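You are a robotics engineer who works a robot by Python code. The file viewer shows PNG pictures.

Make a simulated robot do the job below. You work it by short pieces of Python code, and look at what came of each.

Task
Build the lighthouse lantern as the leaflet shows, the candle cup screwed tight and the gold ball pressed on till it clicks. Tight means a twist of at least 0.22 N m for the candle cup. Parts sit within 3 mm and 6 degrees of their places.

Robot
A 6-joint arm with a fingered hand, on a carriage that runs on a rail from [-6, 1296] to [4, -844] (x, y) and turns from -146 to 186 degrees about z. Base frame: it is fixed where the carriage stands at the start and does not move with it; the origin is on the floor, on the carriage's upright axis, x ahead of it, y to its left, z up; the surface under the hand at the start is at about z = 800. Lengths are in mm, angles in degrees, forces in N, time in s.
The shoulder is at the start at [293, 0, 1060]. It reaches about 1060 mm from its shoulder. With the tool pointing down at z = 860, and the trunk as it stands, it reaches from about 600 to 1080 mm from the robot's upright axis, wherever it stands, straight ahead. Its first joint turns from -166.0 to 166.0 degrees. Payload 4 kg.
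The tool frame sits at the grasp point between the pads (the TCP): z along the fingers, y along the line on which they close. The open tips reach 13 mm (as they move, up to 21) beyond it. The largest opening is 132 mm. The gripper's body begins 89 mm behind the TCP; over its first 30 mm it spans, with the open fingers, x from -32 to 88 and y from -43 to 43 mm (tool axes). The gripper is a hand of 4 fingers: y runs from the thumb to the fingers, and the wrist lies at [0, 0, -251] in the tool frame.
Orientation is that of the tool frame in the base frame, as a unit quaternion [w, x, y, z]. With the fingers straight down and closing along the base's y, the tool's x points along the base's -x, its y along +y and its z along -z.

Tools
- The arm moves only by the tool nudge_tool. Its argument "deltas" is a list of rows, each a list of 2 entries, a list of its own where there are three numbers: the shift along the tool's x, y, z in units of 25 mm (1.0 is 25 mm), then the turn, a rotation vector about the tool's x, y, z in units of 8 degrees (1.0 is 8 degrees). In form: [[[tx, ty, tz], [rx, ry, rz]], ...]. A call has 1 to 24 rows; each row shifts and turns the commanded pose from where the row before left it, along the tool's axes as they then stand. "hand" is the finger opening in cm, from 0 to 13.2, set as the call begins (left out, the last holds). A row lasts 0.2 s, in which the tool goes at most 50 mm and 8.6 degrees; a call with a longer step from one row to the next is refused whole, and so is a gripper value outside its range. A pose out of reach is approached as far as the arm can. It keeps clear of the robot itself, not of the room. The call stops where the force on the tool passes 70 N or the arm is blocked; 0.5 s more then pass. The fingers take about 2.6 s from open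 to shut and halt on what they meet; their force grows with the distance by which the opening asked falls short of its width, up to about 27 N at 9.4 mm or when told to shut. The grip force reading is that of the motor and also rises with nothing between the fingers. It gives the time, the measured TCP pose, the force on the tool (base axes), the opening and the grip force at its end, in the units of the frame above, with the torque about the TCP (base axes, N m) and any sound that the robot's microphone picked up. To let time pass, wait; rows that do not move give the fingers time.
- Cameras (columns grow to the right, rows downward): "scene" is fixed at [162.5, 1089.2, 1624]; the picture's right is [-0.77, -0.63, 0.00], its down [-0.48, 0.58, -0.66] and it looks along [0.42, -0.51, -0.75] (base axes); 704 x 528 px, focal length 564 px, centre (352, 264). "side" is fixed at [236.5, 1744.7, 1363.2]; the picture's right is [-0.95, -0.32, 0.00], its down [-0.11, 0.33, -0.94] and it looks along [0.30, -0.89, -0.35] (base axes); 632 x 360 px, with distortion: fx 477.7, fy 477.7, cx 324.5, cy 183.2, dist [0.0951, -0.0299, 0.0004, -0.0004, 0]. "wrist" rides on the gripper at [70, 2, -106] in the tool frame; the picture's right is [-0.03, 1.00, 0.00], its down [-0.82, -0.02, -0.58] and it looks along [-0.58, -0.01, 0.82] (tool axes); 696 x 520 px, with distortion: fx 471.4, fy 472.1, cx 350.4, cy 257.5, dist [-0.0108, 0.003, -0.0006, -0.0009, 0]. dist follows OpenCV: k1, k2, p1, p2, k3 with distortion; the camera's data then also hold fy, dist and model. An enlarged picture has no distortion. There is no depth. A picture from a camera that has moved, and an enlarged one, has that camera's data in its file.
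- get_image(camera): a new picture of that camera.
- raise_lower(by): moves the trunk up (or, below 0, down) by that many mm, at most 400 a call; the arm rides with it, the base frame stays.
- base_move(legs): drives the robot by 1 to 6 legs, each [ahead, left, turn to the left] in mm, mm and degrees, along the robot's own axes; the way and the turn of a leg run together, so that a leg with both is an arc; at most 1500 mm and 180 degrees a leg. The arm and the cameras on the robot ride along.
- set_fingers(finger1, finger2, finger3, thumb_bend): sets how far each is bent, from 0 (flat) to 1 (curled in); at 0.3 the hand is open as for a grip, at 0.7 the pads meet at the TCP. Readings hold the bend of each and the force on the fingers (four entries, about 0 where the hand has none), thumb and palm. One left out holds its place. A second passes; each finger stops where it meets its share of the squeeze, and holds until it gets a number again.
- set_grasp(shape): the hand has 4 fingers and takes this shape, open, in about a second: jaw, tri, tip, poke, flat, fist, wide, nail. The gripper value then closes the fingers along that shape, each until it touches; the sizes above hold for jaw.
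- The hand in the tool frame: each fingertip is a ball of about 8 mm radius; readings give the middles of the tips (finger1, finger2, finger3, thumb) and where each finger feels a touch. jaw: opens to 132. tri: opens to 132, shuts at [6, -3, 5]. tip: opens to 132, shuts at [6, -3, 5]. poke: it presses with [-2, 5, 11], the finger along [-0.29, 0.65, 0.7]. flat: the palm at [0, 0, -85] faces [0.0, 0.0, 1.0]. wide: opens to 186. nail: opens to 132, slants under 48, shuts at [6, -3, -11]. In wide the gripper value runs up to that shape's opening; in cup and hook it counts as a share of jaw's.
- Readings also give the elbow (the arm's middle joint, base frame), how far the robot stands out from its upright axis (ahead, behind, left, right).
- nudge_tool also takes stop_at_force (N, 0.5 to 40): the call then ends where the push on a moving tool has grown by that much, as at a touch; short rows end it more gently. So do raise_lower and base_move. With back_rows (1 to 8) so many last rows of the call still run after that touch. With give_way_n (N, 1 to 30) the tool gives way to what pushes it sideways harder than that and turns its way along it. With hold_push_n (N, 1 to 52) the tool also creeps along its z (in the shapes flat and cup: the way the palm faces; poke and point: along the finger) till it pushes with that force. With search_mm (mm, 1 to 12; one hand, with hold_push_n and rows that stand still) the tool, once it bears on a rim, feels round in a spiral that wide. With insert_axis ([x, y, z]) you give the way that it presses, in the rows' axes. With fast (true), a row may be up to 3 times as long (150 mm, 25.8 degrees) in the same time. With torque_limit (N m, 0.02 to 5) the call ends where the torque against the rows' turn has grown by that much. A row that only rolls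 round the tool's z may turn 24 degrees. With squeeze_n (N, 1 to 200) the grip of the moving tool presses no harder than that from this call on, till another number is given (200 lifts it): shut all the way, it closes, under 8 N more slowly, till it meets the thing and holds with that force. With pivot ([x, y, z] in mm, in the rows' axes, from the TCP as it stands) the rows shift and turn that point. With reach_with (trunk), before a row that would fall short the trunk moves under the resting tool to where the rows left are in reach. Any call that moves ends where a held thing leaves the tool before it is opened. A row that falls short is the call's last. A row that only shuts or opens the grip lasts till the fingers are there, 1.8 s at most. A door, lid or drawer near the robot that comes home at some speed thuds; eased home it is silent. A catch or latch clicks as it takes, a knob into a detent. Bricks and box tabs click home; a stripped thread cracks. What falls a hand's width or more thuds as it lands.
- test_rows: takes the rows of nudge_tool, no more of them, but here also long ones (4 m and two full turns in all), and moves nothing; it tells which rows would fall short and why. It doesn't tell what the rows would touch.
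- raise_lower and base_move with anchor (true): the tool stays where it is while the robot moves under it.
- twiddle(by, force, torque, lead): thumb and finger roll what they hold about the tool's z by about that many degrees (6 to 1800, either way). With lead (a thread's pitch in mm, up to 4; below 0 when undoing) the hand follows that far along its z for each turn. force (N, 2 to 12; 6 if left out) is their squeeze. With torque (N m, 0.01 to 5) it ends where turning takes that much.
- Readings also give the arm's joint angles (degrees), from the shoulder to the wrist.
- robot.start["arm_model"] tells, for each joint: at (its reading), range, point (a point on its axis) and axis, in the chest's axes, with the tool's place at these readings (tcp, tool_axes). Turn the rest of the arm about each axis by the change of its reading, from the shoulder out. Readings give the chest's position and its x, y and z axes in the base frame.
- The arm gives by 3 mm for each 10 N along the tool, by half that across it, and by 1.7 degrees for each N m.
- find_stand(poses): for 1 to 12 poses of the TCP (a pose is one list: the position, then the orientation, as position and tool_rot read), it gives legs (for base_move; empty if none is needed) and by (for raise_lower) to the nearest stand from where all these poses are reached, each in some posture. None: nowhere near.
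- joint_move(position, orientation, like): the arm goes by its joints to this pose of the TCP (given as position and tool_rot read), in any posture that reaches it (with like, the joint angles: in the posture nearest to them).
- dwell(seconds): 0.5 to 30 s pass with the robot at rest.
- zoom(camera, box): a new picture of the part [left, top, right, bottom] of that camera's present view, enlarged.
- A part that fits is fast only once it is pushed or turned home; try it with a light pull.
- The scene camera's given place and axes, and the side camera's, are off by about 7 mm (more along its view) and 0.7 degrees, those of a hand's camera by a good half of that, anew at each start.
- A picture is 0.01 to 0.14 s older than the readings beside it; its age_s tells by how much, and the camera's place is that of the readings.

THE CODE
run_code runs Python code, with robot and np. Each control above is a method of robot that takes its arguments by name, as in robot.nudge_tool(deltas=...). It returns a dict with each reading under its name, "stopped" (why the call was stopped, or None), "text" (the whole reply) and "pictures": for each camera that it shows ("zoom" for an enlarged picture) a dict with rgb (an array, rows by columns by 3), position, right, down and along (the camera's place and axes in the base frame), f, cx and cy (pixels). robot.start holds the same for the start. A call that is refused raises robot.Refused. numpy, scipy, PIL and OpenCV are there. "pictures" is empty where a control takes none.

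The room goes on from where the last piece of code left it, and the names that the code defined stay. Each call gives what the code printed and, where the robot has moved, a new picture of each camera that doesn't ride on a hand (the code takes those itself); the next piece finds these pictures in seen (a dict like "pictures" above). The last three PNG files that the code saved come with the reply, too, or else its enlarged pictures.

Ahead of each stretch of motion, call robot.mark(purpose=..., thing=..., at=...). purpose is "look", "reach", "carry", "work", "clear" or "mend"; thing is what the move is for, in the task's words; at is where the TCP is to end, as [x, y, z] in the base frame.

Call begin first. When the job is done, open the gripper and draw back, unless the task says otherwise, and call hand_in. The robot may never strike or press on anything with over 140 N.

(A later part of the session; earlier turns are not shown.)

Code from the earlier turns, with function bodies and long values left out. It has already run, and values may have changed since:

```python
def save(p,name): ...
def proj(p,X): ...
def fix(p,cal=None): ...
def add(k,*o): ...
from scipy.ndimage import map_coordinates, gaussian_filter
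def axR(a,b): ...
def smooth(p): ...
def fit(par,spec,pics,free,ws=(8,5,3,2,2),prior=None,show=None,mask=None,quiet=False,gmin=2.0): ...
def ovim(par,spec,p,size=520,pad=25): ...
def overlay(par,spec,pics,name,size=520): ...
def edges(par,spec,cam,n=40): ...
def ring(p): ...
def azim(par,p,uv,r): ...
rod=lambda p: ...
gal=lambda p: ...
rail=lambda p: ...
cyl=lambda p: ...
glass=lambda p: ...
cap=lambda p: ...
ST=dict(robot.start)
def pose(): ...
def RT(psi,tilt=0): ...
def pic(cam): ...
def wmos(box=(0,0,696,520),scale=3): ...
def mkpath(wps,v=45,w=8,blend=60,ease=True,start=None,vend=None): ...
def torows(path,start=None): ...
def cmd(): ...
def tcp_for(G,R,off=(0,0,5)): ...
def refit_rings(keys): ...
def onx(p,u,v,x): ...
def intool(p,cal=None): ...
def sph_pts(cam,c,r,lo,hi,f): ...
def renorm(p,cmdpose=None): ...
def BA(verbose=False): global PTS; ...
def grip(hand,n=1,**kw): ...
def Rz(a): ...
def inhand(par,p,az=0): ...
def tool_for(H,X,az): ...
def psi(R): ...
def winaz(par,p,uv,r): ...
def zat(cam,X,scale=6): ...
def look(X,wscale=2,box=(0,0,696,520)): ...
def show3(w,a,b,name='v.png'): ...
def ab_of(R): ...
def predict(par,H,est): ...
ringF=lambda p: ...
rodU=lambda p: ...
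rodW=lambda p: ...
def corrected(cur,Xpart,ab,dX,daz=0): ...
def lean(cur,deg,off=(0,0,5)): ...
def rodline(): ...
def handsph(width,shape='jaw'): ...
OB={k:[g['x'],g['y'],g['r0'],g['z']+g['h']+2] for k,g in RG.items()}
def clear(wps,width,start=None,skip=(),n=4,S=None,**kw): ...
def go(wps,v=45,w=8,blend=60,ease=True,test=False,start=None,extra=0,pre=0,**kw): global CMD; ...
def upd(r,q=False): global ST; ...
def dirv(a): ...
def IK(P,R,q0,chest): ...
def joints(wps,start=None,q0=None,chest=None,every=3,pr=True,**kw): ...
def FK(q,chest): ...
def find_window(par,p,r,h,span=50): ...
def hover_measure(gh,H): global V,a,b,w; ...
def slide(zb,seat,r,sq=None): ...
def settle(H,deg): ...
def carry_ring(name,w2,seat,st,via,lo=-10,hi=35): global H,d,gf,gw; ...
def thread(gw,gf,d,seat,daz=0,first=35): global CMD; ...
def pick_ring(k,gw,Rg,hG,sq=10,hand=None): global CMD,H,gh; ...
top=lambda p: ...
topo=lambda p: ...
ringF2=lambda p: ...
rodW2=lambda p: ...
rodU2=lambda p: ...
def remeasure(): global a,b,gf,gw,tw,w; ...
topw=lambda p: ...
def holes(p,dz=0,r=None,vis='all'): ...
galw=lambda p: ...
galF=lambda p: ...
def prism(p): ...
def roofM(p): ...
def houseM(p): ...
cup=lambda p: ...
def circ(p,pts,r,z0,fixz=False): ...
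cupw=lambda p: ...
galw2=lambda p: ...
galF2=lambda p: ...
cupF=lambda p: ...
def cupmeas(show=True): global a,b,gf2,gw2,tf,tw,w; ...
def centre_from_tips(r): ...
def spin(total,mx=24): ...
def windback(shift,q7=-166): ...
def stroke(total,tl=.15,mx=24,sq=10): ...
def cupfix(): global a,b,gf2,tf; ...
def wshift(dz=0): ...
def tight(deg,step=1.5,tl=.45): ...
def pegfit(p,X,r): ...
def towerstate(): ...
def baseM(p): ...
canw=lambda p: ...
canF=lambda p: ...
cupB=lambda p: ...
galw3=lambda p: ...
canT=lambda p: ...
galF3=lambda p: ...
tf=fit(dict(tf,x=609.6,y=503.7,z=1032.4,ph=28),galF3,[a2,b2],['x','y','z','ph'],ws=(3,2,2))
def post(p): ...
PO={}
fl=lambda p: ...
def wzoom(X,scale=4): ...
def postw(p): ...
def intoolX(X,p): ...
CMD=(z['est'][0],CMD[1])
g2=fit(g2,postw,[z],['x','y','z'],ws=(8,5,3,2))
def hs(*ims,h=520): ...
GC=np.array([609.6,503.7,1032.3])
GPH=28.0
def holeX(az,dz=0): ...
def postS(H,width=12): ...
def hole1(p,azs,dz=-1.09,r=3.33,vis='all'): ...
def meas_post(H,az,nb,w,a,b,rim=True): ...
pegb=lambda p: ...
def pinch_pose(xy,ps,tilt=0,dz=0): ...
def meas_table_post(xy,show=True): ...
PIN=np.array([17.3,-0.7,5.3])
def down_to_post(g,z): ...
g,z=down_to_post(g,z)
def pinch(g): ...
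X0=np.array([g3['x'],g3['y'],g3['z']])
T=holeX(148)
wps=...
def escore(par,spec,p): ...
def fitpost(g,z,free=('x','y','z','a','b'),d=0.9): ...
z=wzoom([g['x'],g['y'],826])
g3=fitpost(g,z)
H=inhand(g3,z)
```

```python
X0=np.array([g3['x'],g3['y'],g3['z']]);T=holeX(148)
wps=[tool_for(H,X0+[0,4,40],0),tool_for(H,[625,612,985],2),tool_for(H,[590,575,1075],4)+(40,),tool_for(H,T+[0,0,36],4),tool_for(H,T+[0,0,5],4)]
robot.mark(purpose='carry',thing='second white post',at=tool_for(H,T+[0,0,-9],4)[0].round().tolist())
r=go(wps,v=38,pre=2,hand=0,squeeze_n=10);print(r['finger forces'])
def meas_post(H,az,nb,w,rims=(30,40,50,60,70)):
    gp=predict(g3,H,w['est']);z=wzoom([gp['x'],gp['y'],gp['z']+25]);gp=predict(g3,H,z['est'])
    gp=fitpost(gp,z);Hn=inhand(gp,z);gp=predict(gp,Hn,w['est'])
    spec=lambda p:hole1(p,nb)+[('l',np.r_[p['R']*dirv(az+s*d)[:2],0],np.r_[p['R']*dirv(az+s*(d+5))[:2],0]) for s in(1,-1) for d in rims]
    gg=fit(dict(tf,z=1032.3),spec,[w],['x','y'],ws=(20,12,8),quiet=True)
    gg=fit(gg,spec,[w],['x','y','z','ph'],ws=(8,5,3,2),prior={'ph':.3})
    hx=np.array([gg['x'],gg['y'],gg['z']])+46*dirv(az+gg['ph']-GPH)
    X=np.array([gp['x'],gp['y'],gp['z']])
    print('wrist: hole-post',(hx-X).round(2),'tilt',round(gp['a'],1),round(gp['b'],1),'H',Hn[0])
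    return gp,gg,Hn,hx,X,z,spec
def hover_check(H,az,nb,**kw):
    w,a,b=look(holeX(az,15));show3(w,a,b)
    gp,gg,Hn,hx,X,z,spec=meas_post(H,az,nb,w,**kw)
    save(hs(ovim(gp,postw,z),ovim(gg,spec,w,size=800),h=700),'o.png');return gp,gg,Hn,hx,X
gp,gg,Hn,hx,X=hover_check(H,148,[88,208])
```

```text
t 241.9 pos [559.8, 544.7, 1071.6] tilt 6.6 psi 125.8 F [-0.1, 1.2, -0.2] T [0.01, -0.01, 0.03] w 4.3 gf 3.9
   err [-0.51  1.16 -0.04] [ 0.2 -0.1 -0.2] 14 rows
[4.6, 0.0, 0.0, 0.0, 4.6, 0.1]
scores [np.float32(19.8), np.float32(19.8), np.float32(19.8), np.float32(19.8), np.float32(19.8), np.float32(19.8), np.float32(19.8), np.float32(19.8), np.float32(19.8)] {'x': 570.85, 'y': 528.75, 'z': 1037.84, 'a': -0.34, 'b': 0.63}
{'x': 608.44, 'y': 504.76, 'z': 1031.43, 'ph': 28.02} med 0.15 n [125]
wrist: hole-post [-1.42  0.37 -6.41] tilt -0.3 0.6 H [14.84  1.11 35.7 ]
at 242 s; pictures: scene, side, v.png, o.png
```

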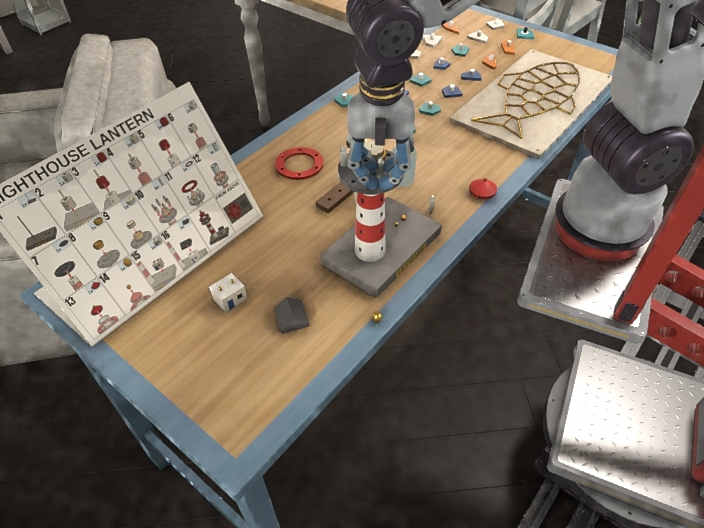

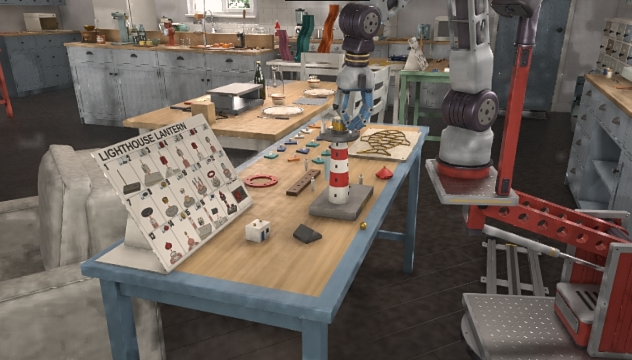

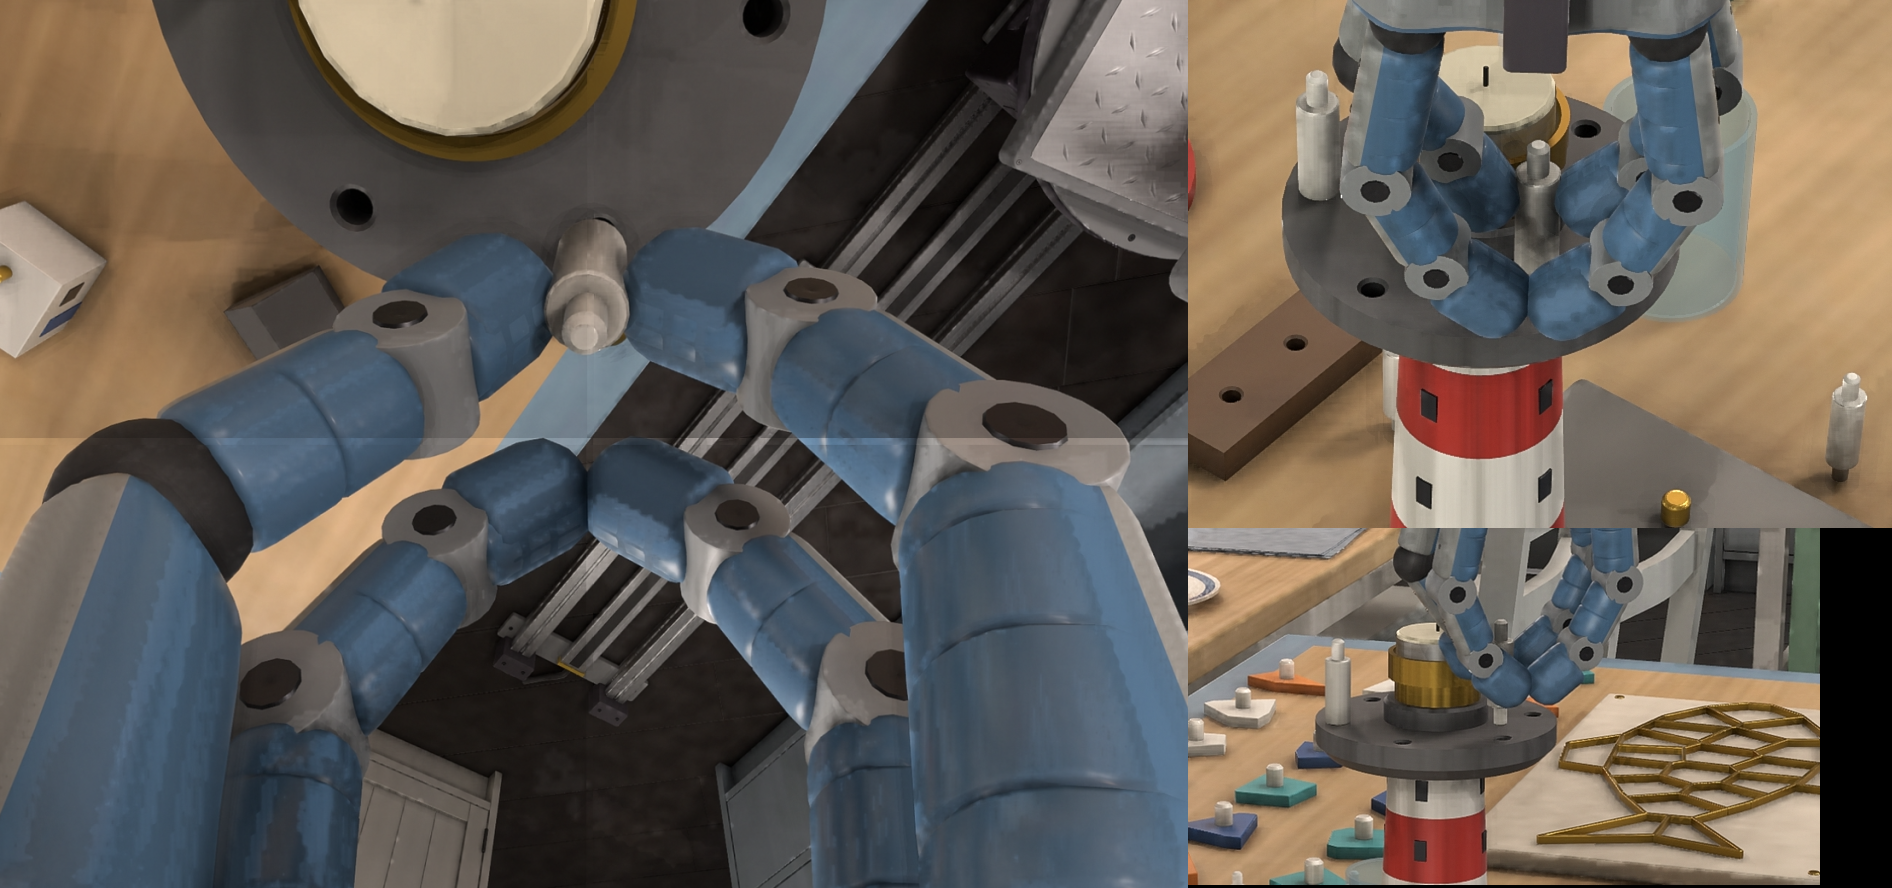

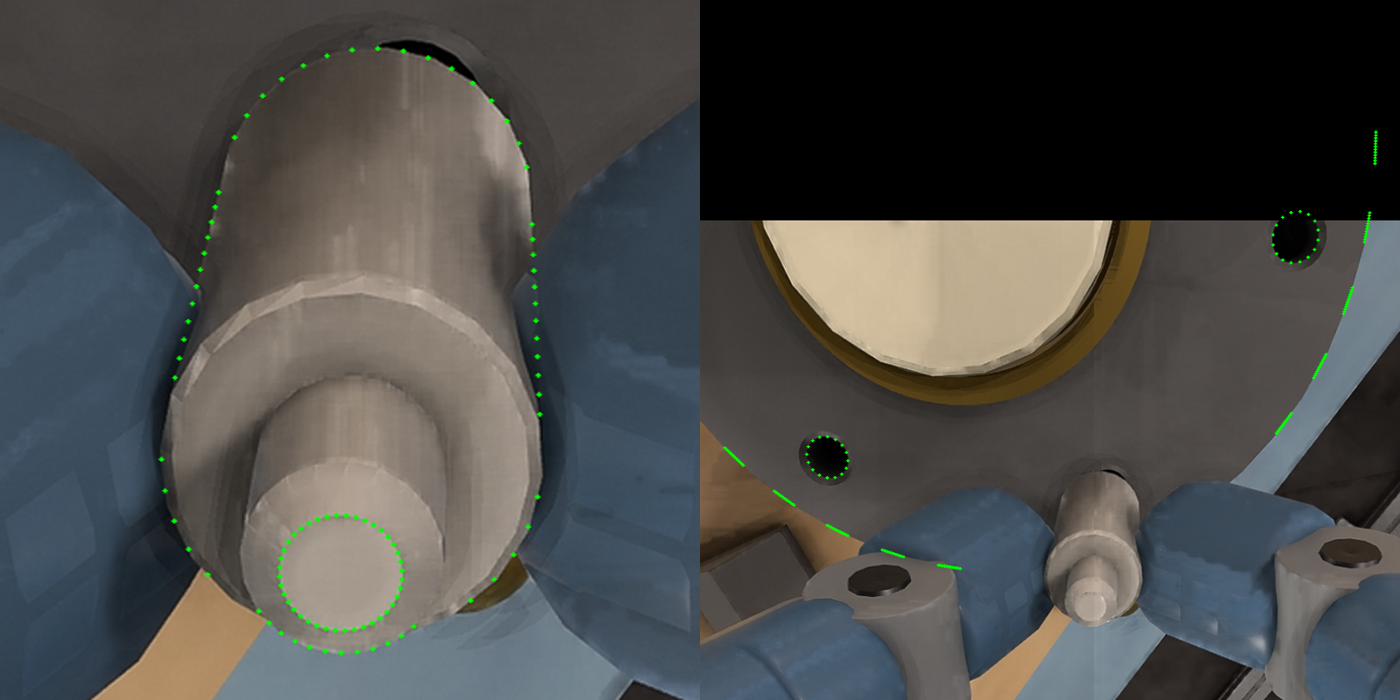

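```python
def insert_post(gp,hx,X,Hn,az,nb,level=True,**kw):
    d=hx-X;cur=CMD;ab=(gp['a'],gp['b']) if level and np.hypot(gp['a'],gp['b'])>1.2 else (0,0)
    Xc=cur[0]+cur[1]@Hn[0]
    p1=corrected(cur,Xc,ab,np.array([d[0],d[1],min(0,d[2]+3.5)]));p2=(p1[0]+[0,0,max(d[2],-3.5)-11.0],p1[1])
    r=go([p1+(1,),p2],v=4,ease=False,stop_at_force=2.5);print(r['finger forces'])
    return hover_check(Hn,az,nb,**kw)
gp,gg,Hn,hx,X=insert_post(gp,hx,X,Hn,148,[88,208])
```

```text
t 243.6 pos [559.3, 546.6, 1056.0] tilt 6.7 psi 125.7 F [-0.3, -0.5, -1.6] T [0.01, -0.02, 0.01] w 3.9 gf 4.6
    ["stopped in row 5: the force on the tool changed by as much as was asked; the commanded pose now lies on the row's line, as far along as the tool got"]
[4.6, 0.1, 0.0, 0.1, 4.6, 0.0]
scores [np.float32(19.8), np.float32(19.8), np.float32(19.8), np.float32(19.8), np.float32(19.8), np.float32(19.8), np.float32(19.8), np.float32(19.8), np.float32(12.6)] {'x': 569.73, 'y': 529.76, 'z': 1024.78, 'a': 0.64, 'b': 1.8}
{'x': 608.42, 'y': 505.61, 'z': 1031.34, 'ph': 27.87} med 0.16 n [105]
wrist: hole-post [-0.27  0.31  6.57] tilt 0.6 1.8 H [15.62  1.31 33.29]
at 244 s; pictures: scene, side, v.png, o.png
```

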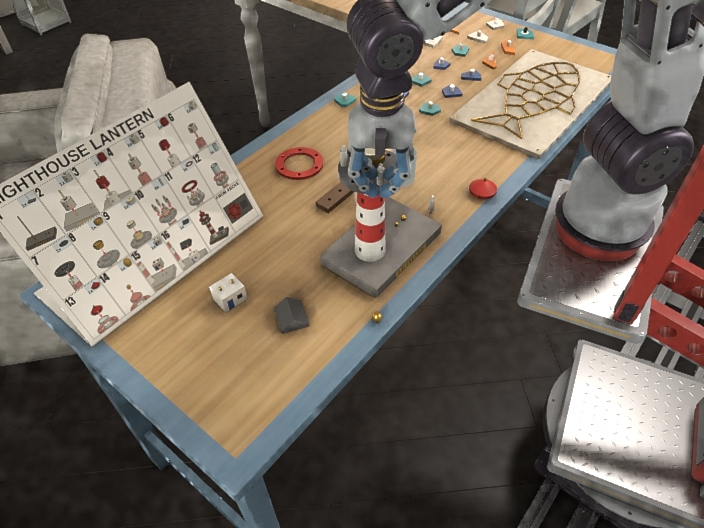

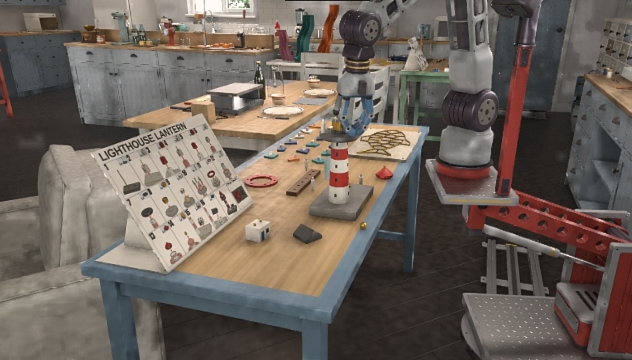

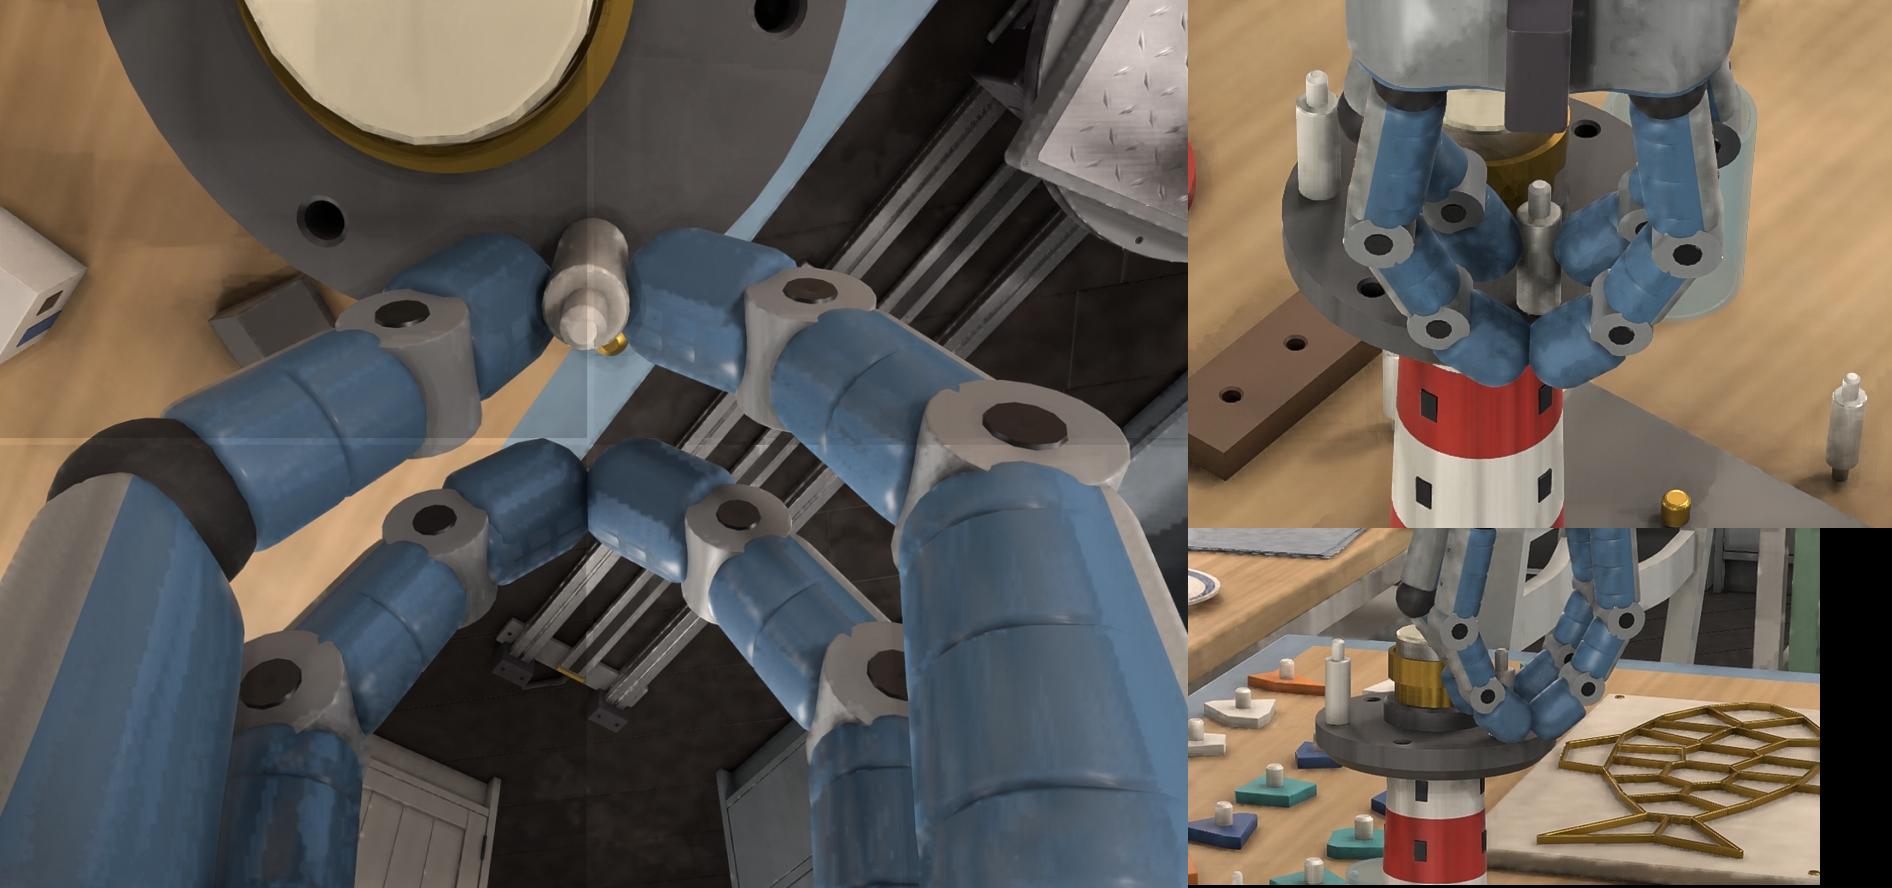

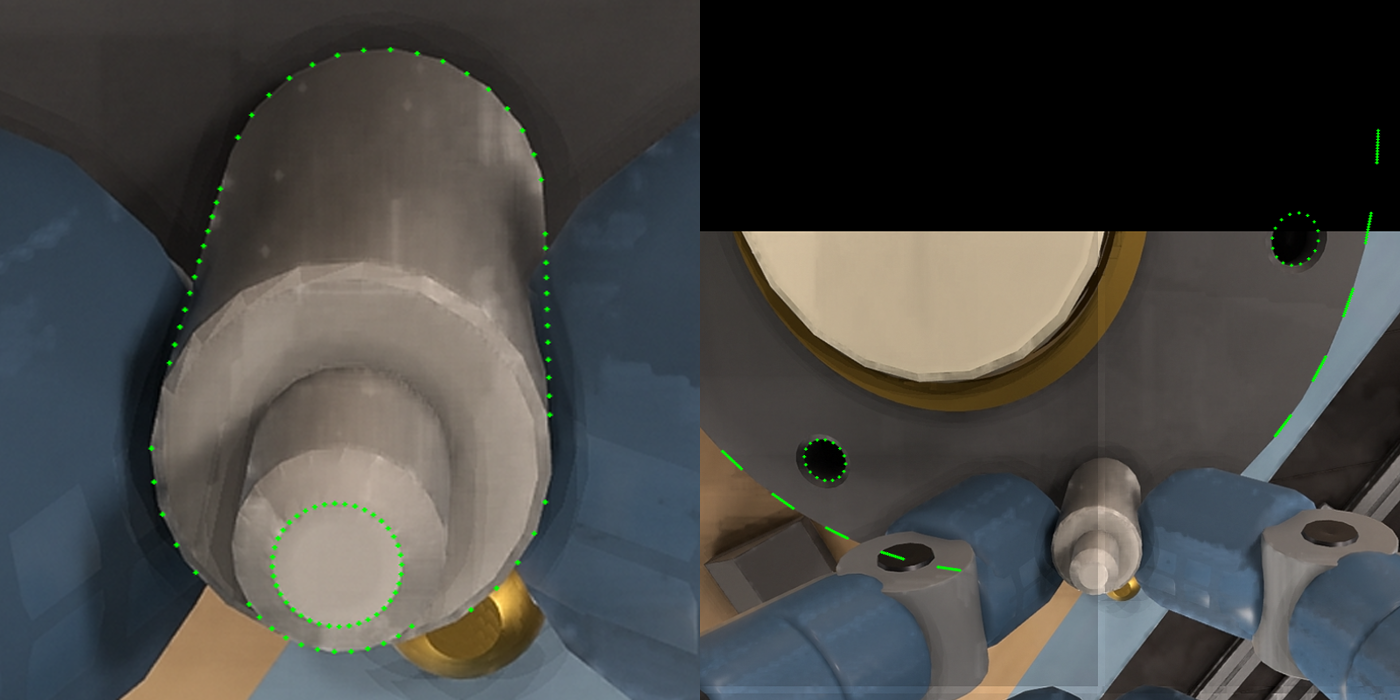

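```python
OB['q148']=[*holeX(148)[:2],6,1071,1032];OB['wick']=[609.6,503.7,2,1080,1070]
OB['base1']=[610,503,68,830];OB['base2']=[610,420,68,830]
for i,yy in enumerate(range(240,450,20)):OB['rack%d'%i]=[780,yy,18,816]
p3=[PO['p3']['x'],PO['p3']['y']];P,R=CMD
wps=[(P+[0,0,65],R,25),(np.array([700,440,1125]),RT(100,-2)),pinch_pose(p3,88,0,140),pinch_pose(p3,88,0,32)]
clear(wps+[pinch_pose(p3,88,0,0)],26,skip=('p3',),n=7);joints(wps);print(go(wps,test=True))
```

```text
clear q148 (4.0, [559.0, 547.0, 1062.0], [18.0, 21.0, 5.0])
  clear rack9 (10.1, [730.0, 411.0, 837.0], [-18.0, -21.0, 5.0])
  clear rack8 (10.9, [730.0, 411.0, 837.0], [18.0, -21.0, 5.0])
  clear rack10 (11.0, [730.0, 411.0, 837.0], [-18.0, -21.0, 5.0])
  clear rack7 (11.6, [730.0, 411.0, 837.0], [18.0, -21.0, 5.0])
  clear cupT (13.9, [559.0, 547.0, 1062.0], [18.0, -21.0, 5.0])
  clear gal (16.6, [559.0, 547.0, 1062.0], [18.0, -21.0, 5.0])
 min [ -39.    6.    0.  103.   -7.   34. -160.    0.] max [  -9.   30.    0.  116.    0.   69. -154.    0.] step [3. 2. 0. 2. 1. 3. 1.] end [  -9.   30.    0.  116.    0.   34. -154.]
13 rows: every row is in reach
at 244 s; pictures: scene, side
```

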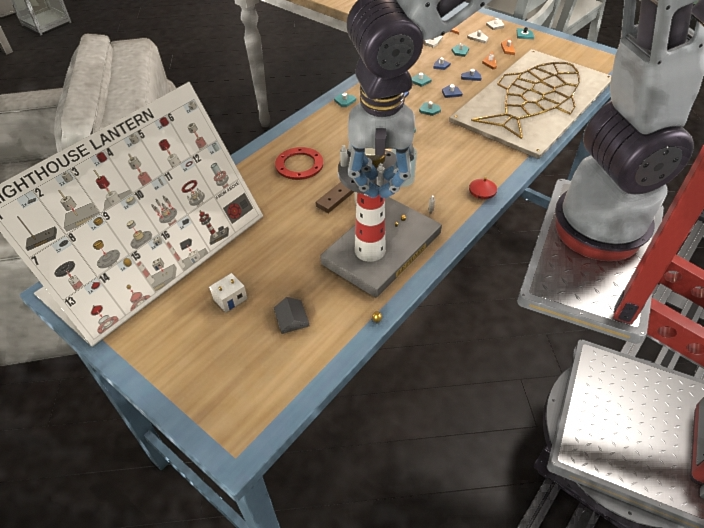

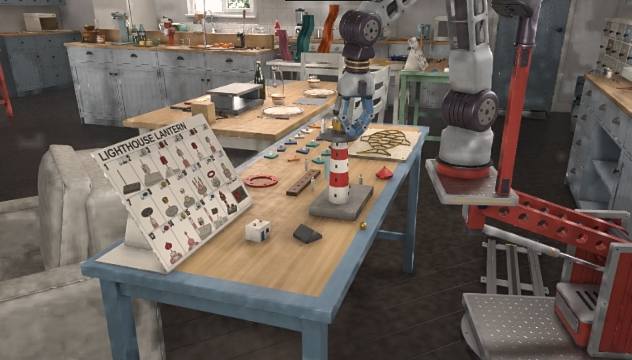

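```python
def release_to(wps,name_old,name_new,at,v=42,w=8):
    robot.mark(purpose='clear',thing=name_old,at=np.round(wps[0][0]).tolist());grip(2.6)
    robot.mark(purpose='reach',thing=name_new,at=np.round(at).tolist());return go(wps,v=v,w=w)
def meas_table_post(xy,show=True):
    z=wzoom([xy[0],xy[1],826]);g=fit(dict(g2,x=xy[0],y=xy[1],z=801.8,a=0,b=0),postw,[z],['x','y'],ws=(24,16,10,6),quiet=True);g=fitpost(g,z,free='xyz')
    print('pinch pt in tool',intoolX([g['x'],g['y'],g['z']+31],z))
    if show:save(hs(z['rgb'],ovim(g,postw,z),zat('side',GC+[0,0,15])['rgb'],h=480),'o.png')
    return g,z
r=release_to(wps,'second white post','third white post',pinch_pose(p3,88)[0])
g,z=meas_table_post(p3)
```

```text
t 245.1 pos [559.4, 546.7, 1056.1] tilt 6.6 psi 125.8 F [-0.4, -0.9, 0.0] T [0.0, 0.0, -0.01] w 28.2 gf 0.0
    ['mean force: [0.15, -0.09, 0.11]']
    [0.0, 0.1, 0.0, 0.0, 0.0, 0.0] [[18.7, 22.2, 5.3], [-18.7, 20.5, 5.2], [-17.7, -21.2, 4.8], [17.6, -21.3, 5.0]]
t 248.3 pos [730.1, 411.7, 867.2] tilt 0.1 psi 88.4 F [0.1, -0.1, -0.8] T [0.01, -0.03, 0.0] w 27.9 gf 0.2
   err [-0.4   1.11 -2.1 ] [-0.08 -0.08  0.38] 14 rows
scores [np.float32(20.5), np.float32(20.5), np.float32(20.5), np.float32(20.5), np.float32(20.5), np.float32(20.5), np.float32(20.5), np.float32(20.5), np.float32(20.5)] {'x': 729.99, 'y': 394.86, 'z': 802.99, 'a': 0.0, 'b': 0.0}
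pinch pt in tool [16.26  0.15 33.76]
at 248 s; pictures: scene, side, o.png
```

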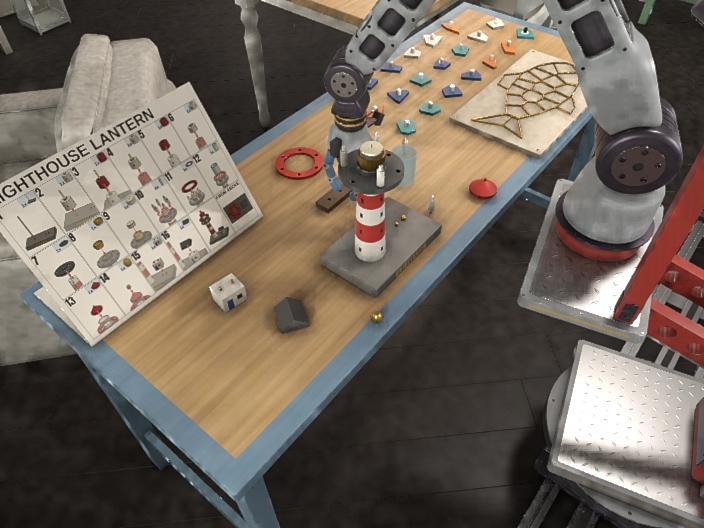

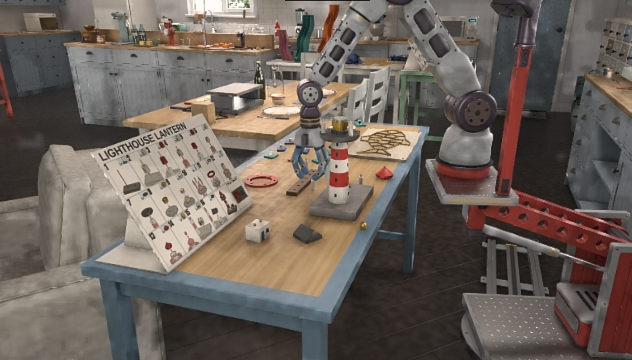

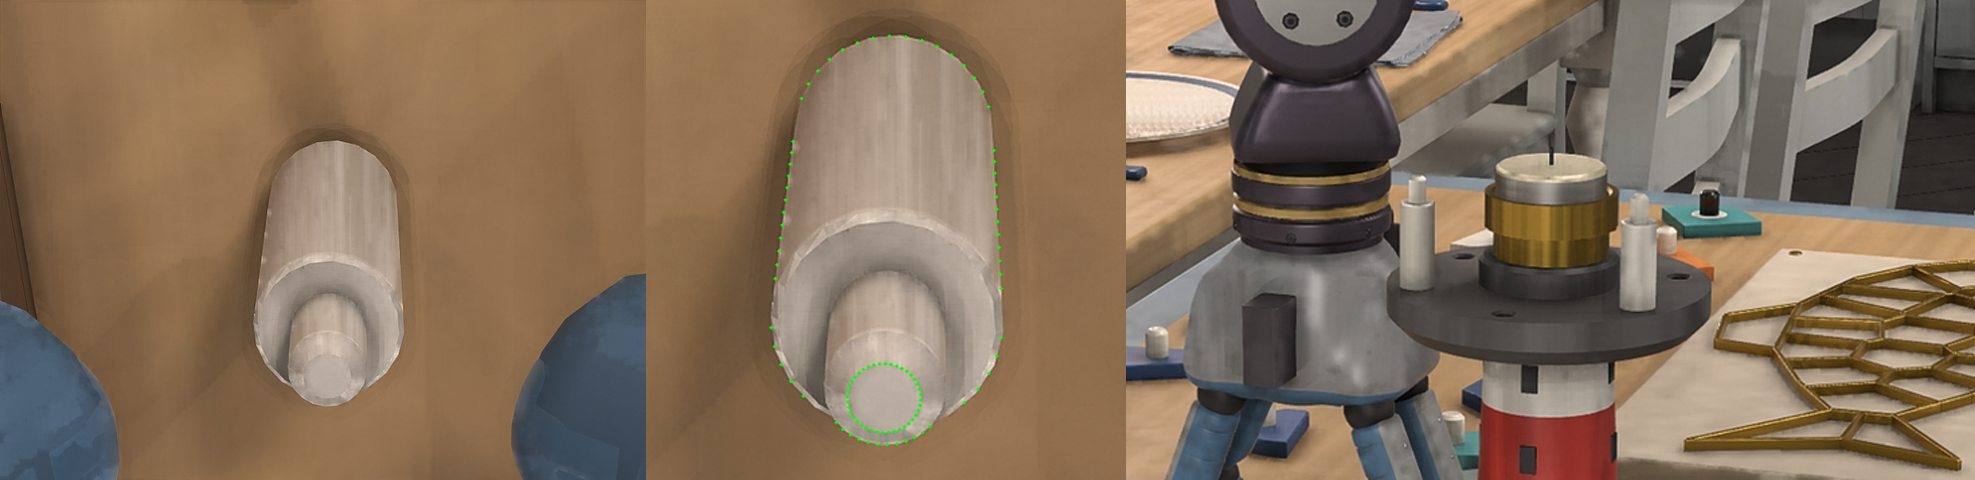

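```python
def pinch(g):
    r=grip(0,squeeze_n=6)
    z=wzoom([g['x'],g['y'],826]);g3=fitpost(g,z);H=inhand(g3,z);print('H',H[0])
    save(hs(z['rgb'],ovim(g3,postw,z)),'o.png');return g3,H
def take_post(g,z):
    g,z=down_to_post(g,z);d=intoolX([g['x'],g['y'],g['z']+31],z)-PIN
    if abs(d[0])>1.5 or abs(d[1])>1.7: print('OFF',d);return g,z,None,None
    return (g,z)+pinch(g)
g,z,g3,H=take_post(g,z);OB.pop('p3',None)
X0=np.array([g3['x'],g3['y'],g3['z']]);T=holeX(88)
wps=[tool_for(H,X0+[0,0,45],0),tool_for(H,[712,470,1095],0),tool_for(H,T+[0,0,68],0)+(30,),tool_for(H,T+[0,0,5],0)]
clear(wps,12,S=postS(H),n=7);joints(wps)
```

```text
t 249.5 pos [728.6, 409.9, 840.7] tilt 0.2 psi 88.4 F [-0.1, 0.1, 0.3] T [0.01, 0.02, 0.02] w 27.9 gf 0.0
   err [-1.12 -1.7  -0.14] [-0.   -0.16  0.38] 4 rows
scores [np.float32(21.7), np.float32(21.7), np.float32(21.7), np.float32(21.7), np.float32(21.7), np.float32(21.7), np.float32(21.7), np.float32(21.7), np.float32(21.7)] {'x': 730.11, 'y': 395.34, 'z': 802.07, 'a': 0.0, 'b': 0.0}
pinch pt in tool [15.4  -1.02  7.38]
OFF [-1.9  -0.32  2.08]
Traceback (most recent call last):
  File "code104", line 10, in <module>
    X0=np.array([g3['x'],g3['y'],g3['z']]);T=holeX(88)
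                 ~~^^^^^
TypeError: 'NoneType' object is not subscriptable
at 250 s; pictures: scene, side, o.png
```

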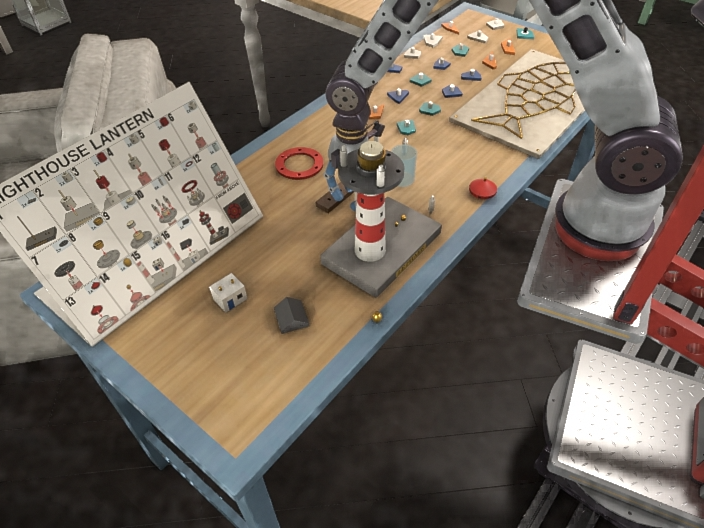

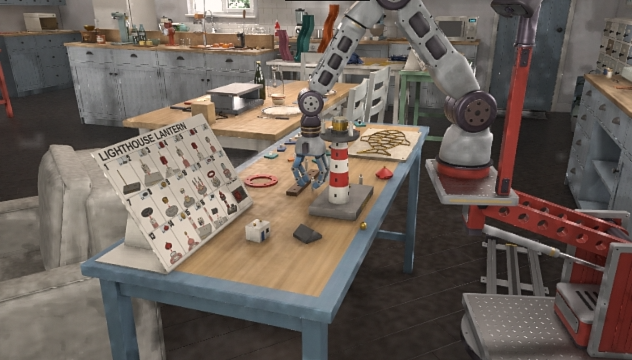

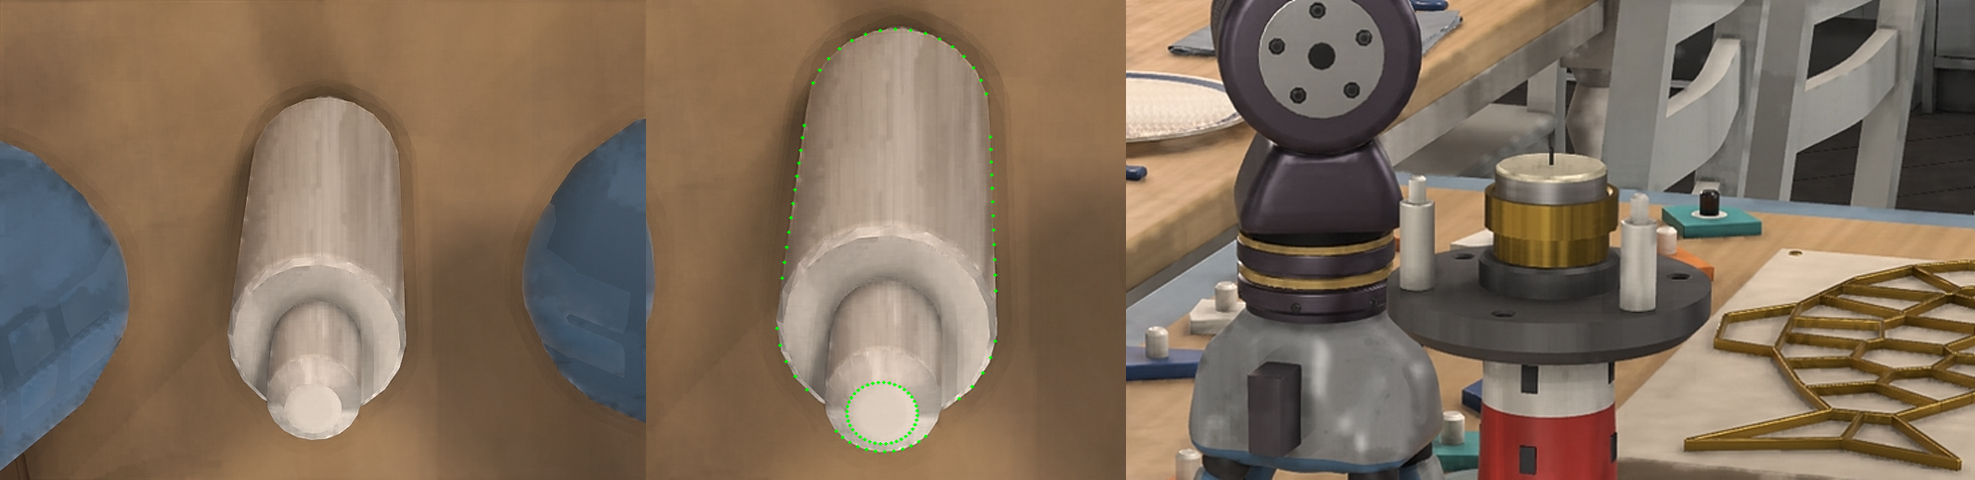

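```python
def recentre(g,z):
    P,R=CMD;d=intoolX([g['x'],g['y'],g['z']+31],z)-PIN
    go([(P+z['est'][1]@d,R)],v=10);return meas_table_post([g['x'],g['y']])
g,z=recentre(g,z);d=intoolX([g['x'],g['y'],g['z']+31],z)-PIN;print(d)
if abs(d[0])<1.6 and abs(d[1])<1.8:
    g3,H=pinch(g);OB.pop('p3',None)
    X0=np.array([g3['x'],g3['y'],g3['z']]);T=holeX(88)
    wps=[tool_for(H,X0+[0,0,45],0),tool_for(H,[712,470,1095],0),tool_for(H,T+[0,0,68],0)+(30,),tool_for(H,T+[0,0,5],0)]
    clear(wps,12,S=postS(H),n=7);joints(wps)
```

```text
t 250.0 pos [728.4, 411.1, 839.1] tilt 0.2 psi 88.4 F [-0.1, -0.2, -1.2] T [0.0, -0.03, -0.03] w 27.9 gf 0.0
   err [-1.7  -2.39  0.34] [-0.   -0.16  0.38] 1 rows
scores [np.float32(21.9), np.float32(21.9), np.float32(21.9), np.float32(21.9), np.float32(21.9), np.float32(21.9), np.float32(21.9), np.float32(21.9), np.float32(21.9)] {'x': 730.1, 'y': 395.2, 'z': 801.43, 'a': 0.0, 'b': 0.0}
pinch pt in tool [16.79 -0.95  6.28]
[-0.51 -0.25  0.98]
t 251.5 pos [728.4, 411.0, 839.1] tilt 0.2 psi 88.4 F [0.3, -1.0, -0.2] T [-0.03, -0.01, -0.04] w 6.4 gf 3.4
    ['mean force: [-0.36, -0.09, 0.06]']
    [0.3, 0.1, 0.0, 0.2, 0.3, 0.0] [[18.6, 13.0, 5.2], [-18.2, 7.9, 4.9], [-17.3, -6.7, 5.4], [18.6, -14.5, 5.0]]
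scores [np.float32(15.9), np.float32(15.9), np.float32(14.2), np.float32(14.1), np.float32(14.1), np.float32(12.4), np.float32(11.5), np.float32(9.6), np.float32(8.3)] {'x': 730.93, 'y': 395.53, 'z': 801.25, 'a': -0.62, 'b': -0.13}
H [16.34 -1.69 37.47]
  clear gal (4.3, [610.0, 566.0, 1075.0], [16.0, -2.0, 34.0])
  clear table (6.2, [730.0, 413.0, 845.0], [16.0, -2.0, 34.0])
  clear cupT (14.0, [610.0, 566.0, 1075.0], [18.0, -14.0, 5.0])
  clear q148 (14.4, [610.0, 566.0, 1075.0], [18.0, 17.0, -2.0])
  clear q28 (16.9, [610.0, 566.0, 1075.0], [18.0, -17.0, -2.0])
  clear boss (17.4, [610.0, 566.0, 1075.0], [16.0, -2.0, 23.0])
  clear candle (17.7, [610.0, 566.0, 1075.0], [18.0, -14.0, 5.0])
 min [ -32.   10.    0.   97.    0.   33. -155.    0.] max [  -9.   31.    0.  116.    1.   71. -132.    0.] step [2. 2. 0. 2. 0. 3. 2.] end [ -32.   12.    0.  106.    0.   62. -132.]
at 252 s; pictures: scene, side, o.png
```

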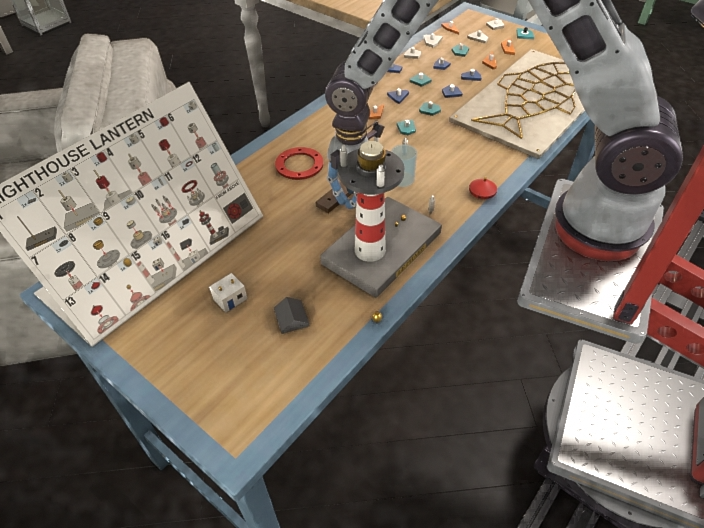

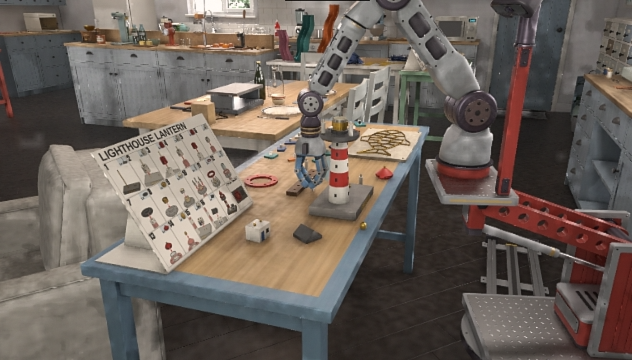

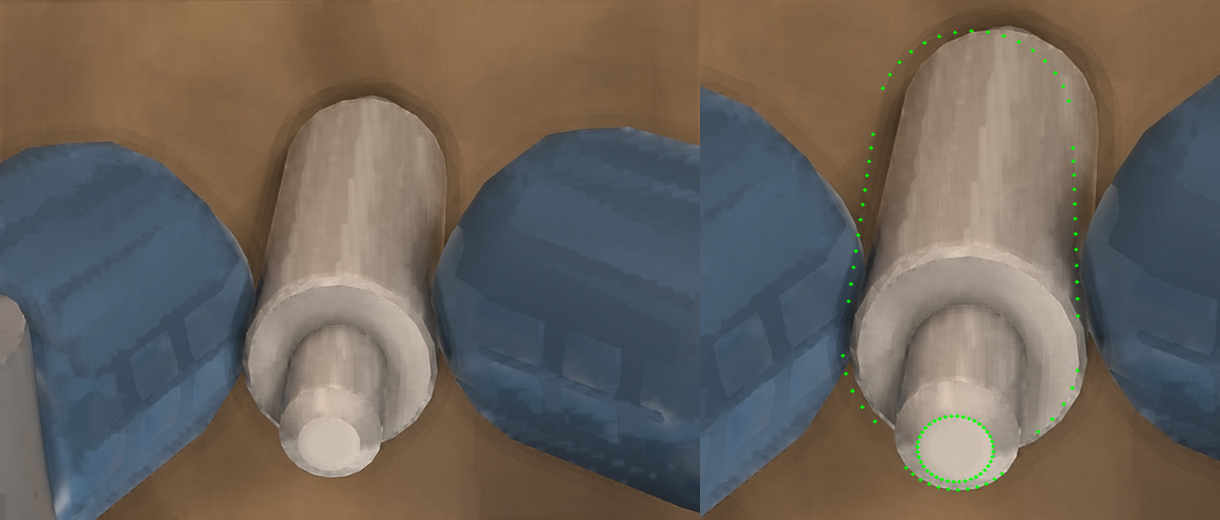

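```python
def fitpost(g,z,free=('x','y','z','a','b'),d=0.9):
    R=z['est'][1];out=[];st=[(0,0,0,0),(0,d,0,0),(0,-d,0,0),(d,0,0,0),(-d,0,0,0),(d,d,0,0),(-d,d,0,0),(d,-d,0,0),(-d,-d,0,0)]
    if 'a' in free: st+=[(0,dy,0,t) for dy in(-.8,0,.8) for t in(-2,2)]+[(0,0,t,0) for t in(-2.5,2.5)]
    for dx,dy,tx,ty in st:
        o=np.array([g['x'],g['y'],g['z']]);ax=axR(g['a'],g['b'])[:,2];top=o+46*ax+R@np.array([dx,dy,0]);o=o+R@np.array([dx+tx,dy+ty,0])
        ax=(top-o)/np.linalg.norm(top-o);a_,b_=ab_of(np.stack([ax,ax,ax],1))
        q=dict(g,x=o[0],y=o[1],z=o[2],a=a_,b=b_)
        q=fit(q,postw,[z],['x','y'],ws=(10,6),quiet=True);q=fit(q,postw,[z],list(free),ws=(6,4,3,2),quiet=True);out.append((escore(q,postw,z),q))
    out.sort(key=lambda t:-t[0]);q=out[0][1];print('scores',[round(float(o[0]),1) for o in out[:5]],{k:round(float(q[k]),2) for k in 'xyzab'});return q
z=wzoom([g['x'],g['y'],826]);g3=fitpost(g,z);H=inhand(g3,z);print(H[0]);save(hs(z['rgb'],ovim(g3,postw,z)),'o.png')
```

```text
scores [21.9, 21.9, 17.6, 16.4, 16.4] {'x': 728.95, 'y': 395.4, 'z': 801.57, 'a': -0.56, 'b': 2.23}
[16.53  0.28 37.14]
at 252 s; pictures: o.png
```

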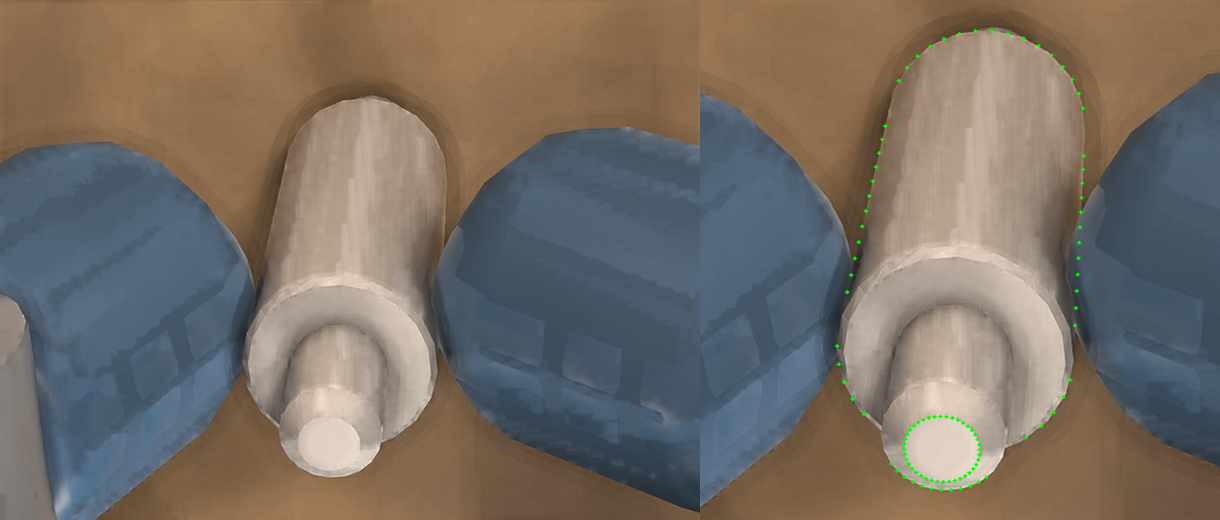

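```python
r=grip(0,squeeze_n=10)
z=wzoom([g['x'],g['y'],826]);g3=fitpost(g3,z);H=inhand(g3,z);print(H[0])
X0=np.array([g3['x'],g3['y'],g3['z']]);T=holeX(88)
wps=[(CMD[0]+[0,0,45],CMD[1]),tool_for(H,[712,470,1098],0),tool_for(H,T+[0,0,70],0)+(30,),tool_for(H,T+[0,0,5],0)]
clear(wps,12,S=postS(H),n=4)
robot.mark(purpose='carry',thing='third white post',at=tool_for(H,T+[0,0,-9],0)[0].round().tolist())
r=go(wps,v=38);print(r['finger forces'])
def meas_post(H,az,nb,w,rims=(28,36,44,52)):
    gp=predict(g3,H,w['est']);z=wzoom([gp['x'],gp['y'],gp['z']+25]);gp=predict(g3,H,z['est'])
    gp=fitpost(gp,z);Hn=inhand(gp,z);gp=predict(gp,Hn,w['est'])
    spec=lambda p:hole1(p,nb)+[('l',np.r_[p['R']*dirv(az+s*d)[:2],0],np.r_[p['R']*dirv(az+s*(d+5))[:2],0]) for s in(1,-1) for d in rims]
    gg=fit(dict(tf,z=1031.6,ph=27.9),spec,[w],['x','y'],ws=(20,12,8),quiet=True)
    gg=fit(gg,spec,[w],['x','y','z','ph'],ws=(8,5,3,2),prior={'ph':.3,'z':.3})
    hx=np.array([gg['x'],gg['y'],gg['z']])+46*dirv(az+gg['ph']-GPH)
    X=np.array([gp['x'],gp['y'],gp['z']])
    print('wrist: hole-post',(hx-X).round(2),'tilt',round(gp['a'],1),round(gp['b'],1),'H',Hn[0])
    return gp,gg,Hn,hx,X,z,spec
def hover_check(H,az,nb,**kw):
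    w,a,b=look(holeX(az,15));show3(w,a,b)
    gp,gg,Hn,hx,X,z,spec=meas_post(H,az,nb,w,**kw)
    z2=wzoom(hx,6);hp=dict(x=hx[0],y=hx[1],z=hx[2]);hp=dict(hp,**dict(zip('xyz',z2['est'][0]+z2['est'][1]@intoolX(hx,w))))
    save(hs(ovim(gp,postw,z),ovim(gg,spec,w,size=800),ovim(hp,lambda p:[('c',-1.09,3.33,'all'),('c',0,4.3,'all')],z2),h=600),'o.png');return gp,gg,Hn,hx,X
gp,gg,Hn,hx,X=hover_check(H,88,[])
```

```text
t 252.2 pos [728.4, 411.0, 839.1] tilt 0.2 psi 88.4 F [0.0, -0.1, 0.4] T [0.01, 0.04, 0.0] w 5.3 gf 7.9
    ['mean force: [-0.14, 0.07, -0.19]']
    [6.2, 0.1, 0.0, 0.0, 6.2, 0.0] [[18.2, 10.7, 4.8], [-18.3, 6.4, 5.6], [-18.2, -4.5, 4.2], [17.9, -11.9, 5.2]]
scores [18.1, 18.1, 18.0, 18.0, 18.0] {'x': 729.51, 'y': 395.69, 'z': 801.81, 'a': -0.77, 'b': 0.92}
[16.22 -0.27 36.9 ]
  clear gal (4.3, [611.0, 565.0, 1074.0], [16.0, -0.0, 34.0])
  clear table (6.8, [730.0, 414.0, 845.0], [16.0, -0.0, 34.0])
  clear cupT (14.0, [611.0, 565.0, 1074.0], [18.0, -14.0, 5.0])
  clear q148 (14.5, [611.0, 565.0, 1074.0], [18.0, 21.0, -10.0])
t 255.6 pos [609.3, 564.3, 1073.8] tilt 1.4 psi 88.2 F [0.2, 0.4, 0.0] T [-0.01, 0.0, 0.02] w 5.3 gf 9.4
   err [-1.44 -1.14 -0.6 ] [ 0.09 -0.09 -0.09] 15 rows
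[8.4, 0.0, 0.0, 0.0, 8.6, 0.0]
scores [17.0, 17.0, 17.0, 17.0, 17.0] {'x': 610.52, 'y': 549.21, 'z': 1037.36, 'a': 0.12, 'b': -0.08}
{'x': 610.52, 'y': 505.64, 'z': 1031.54, 'ph': 27.9} med 0.18 n [85]
wrist: hole-post [ 1.68  2.4  -5.82] tilt 0.1 -0.1 H [15.9  -0.28 36.42]
at 256 s; pictures: scene, side, v.png, o.png
```

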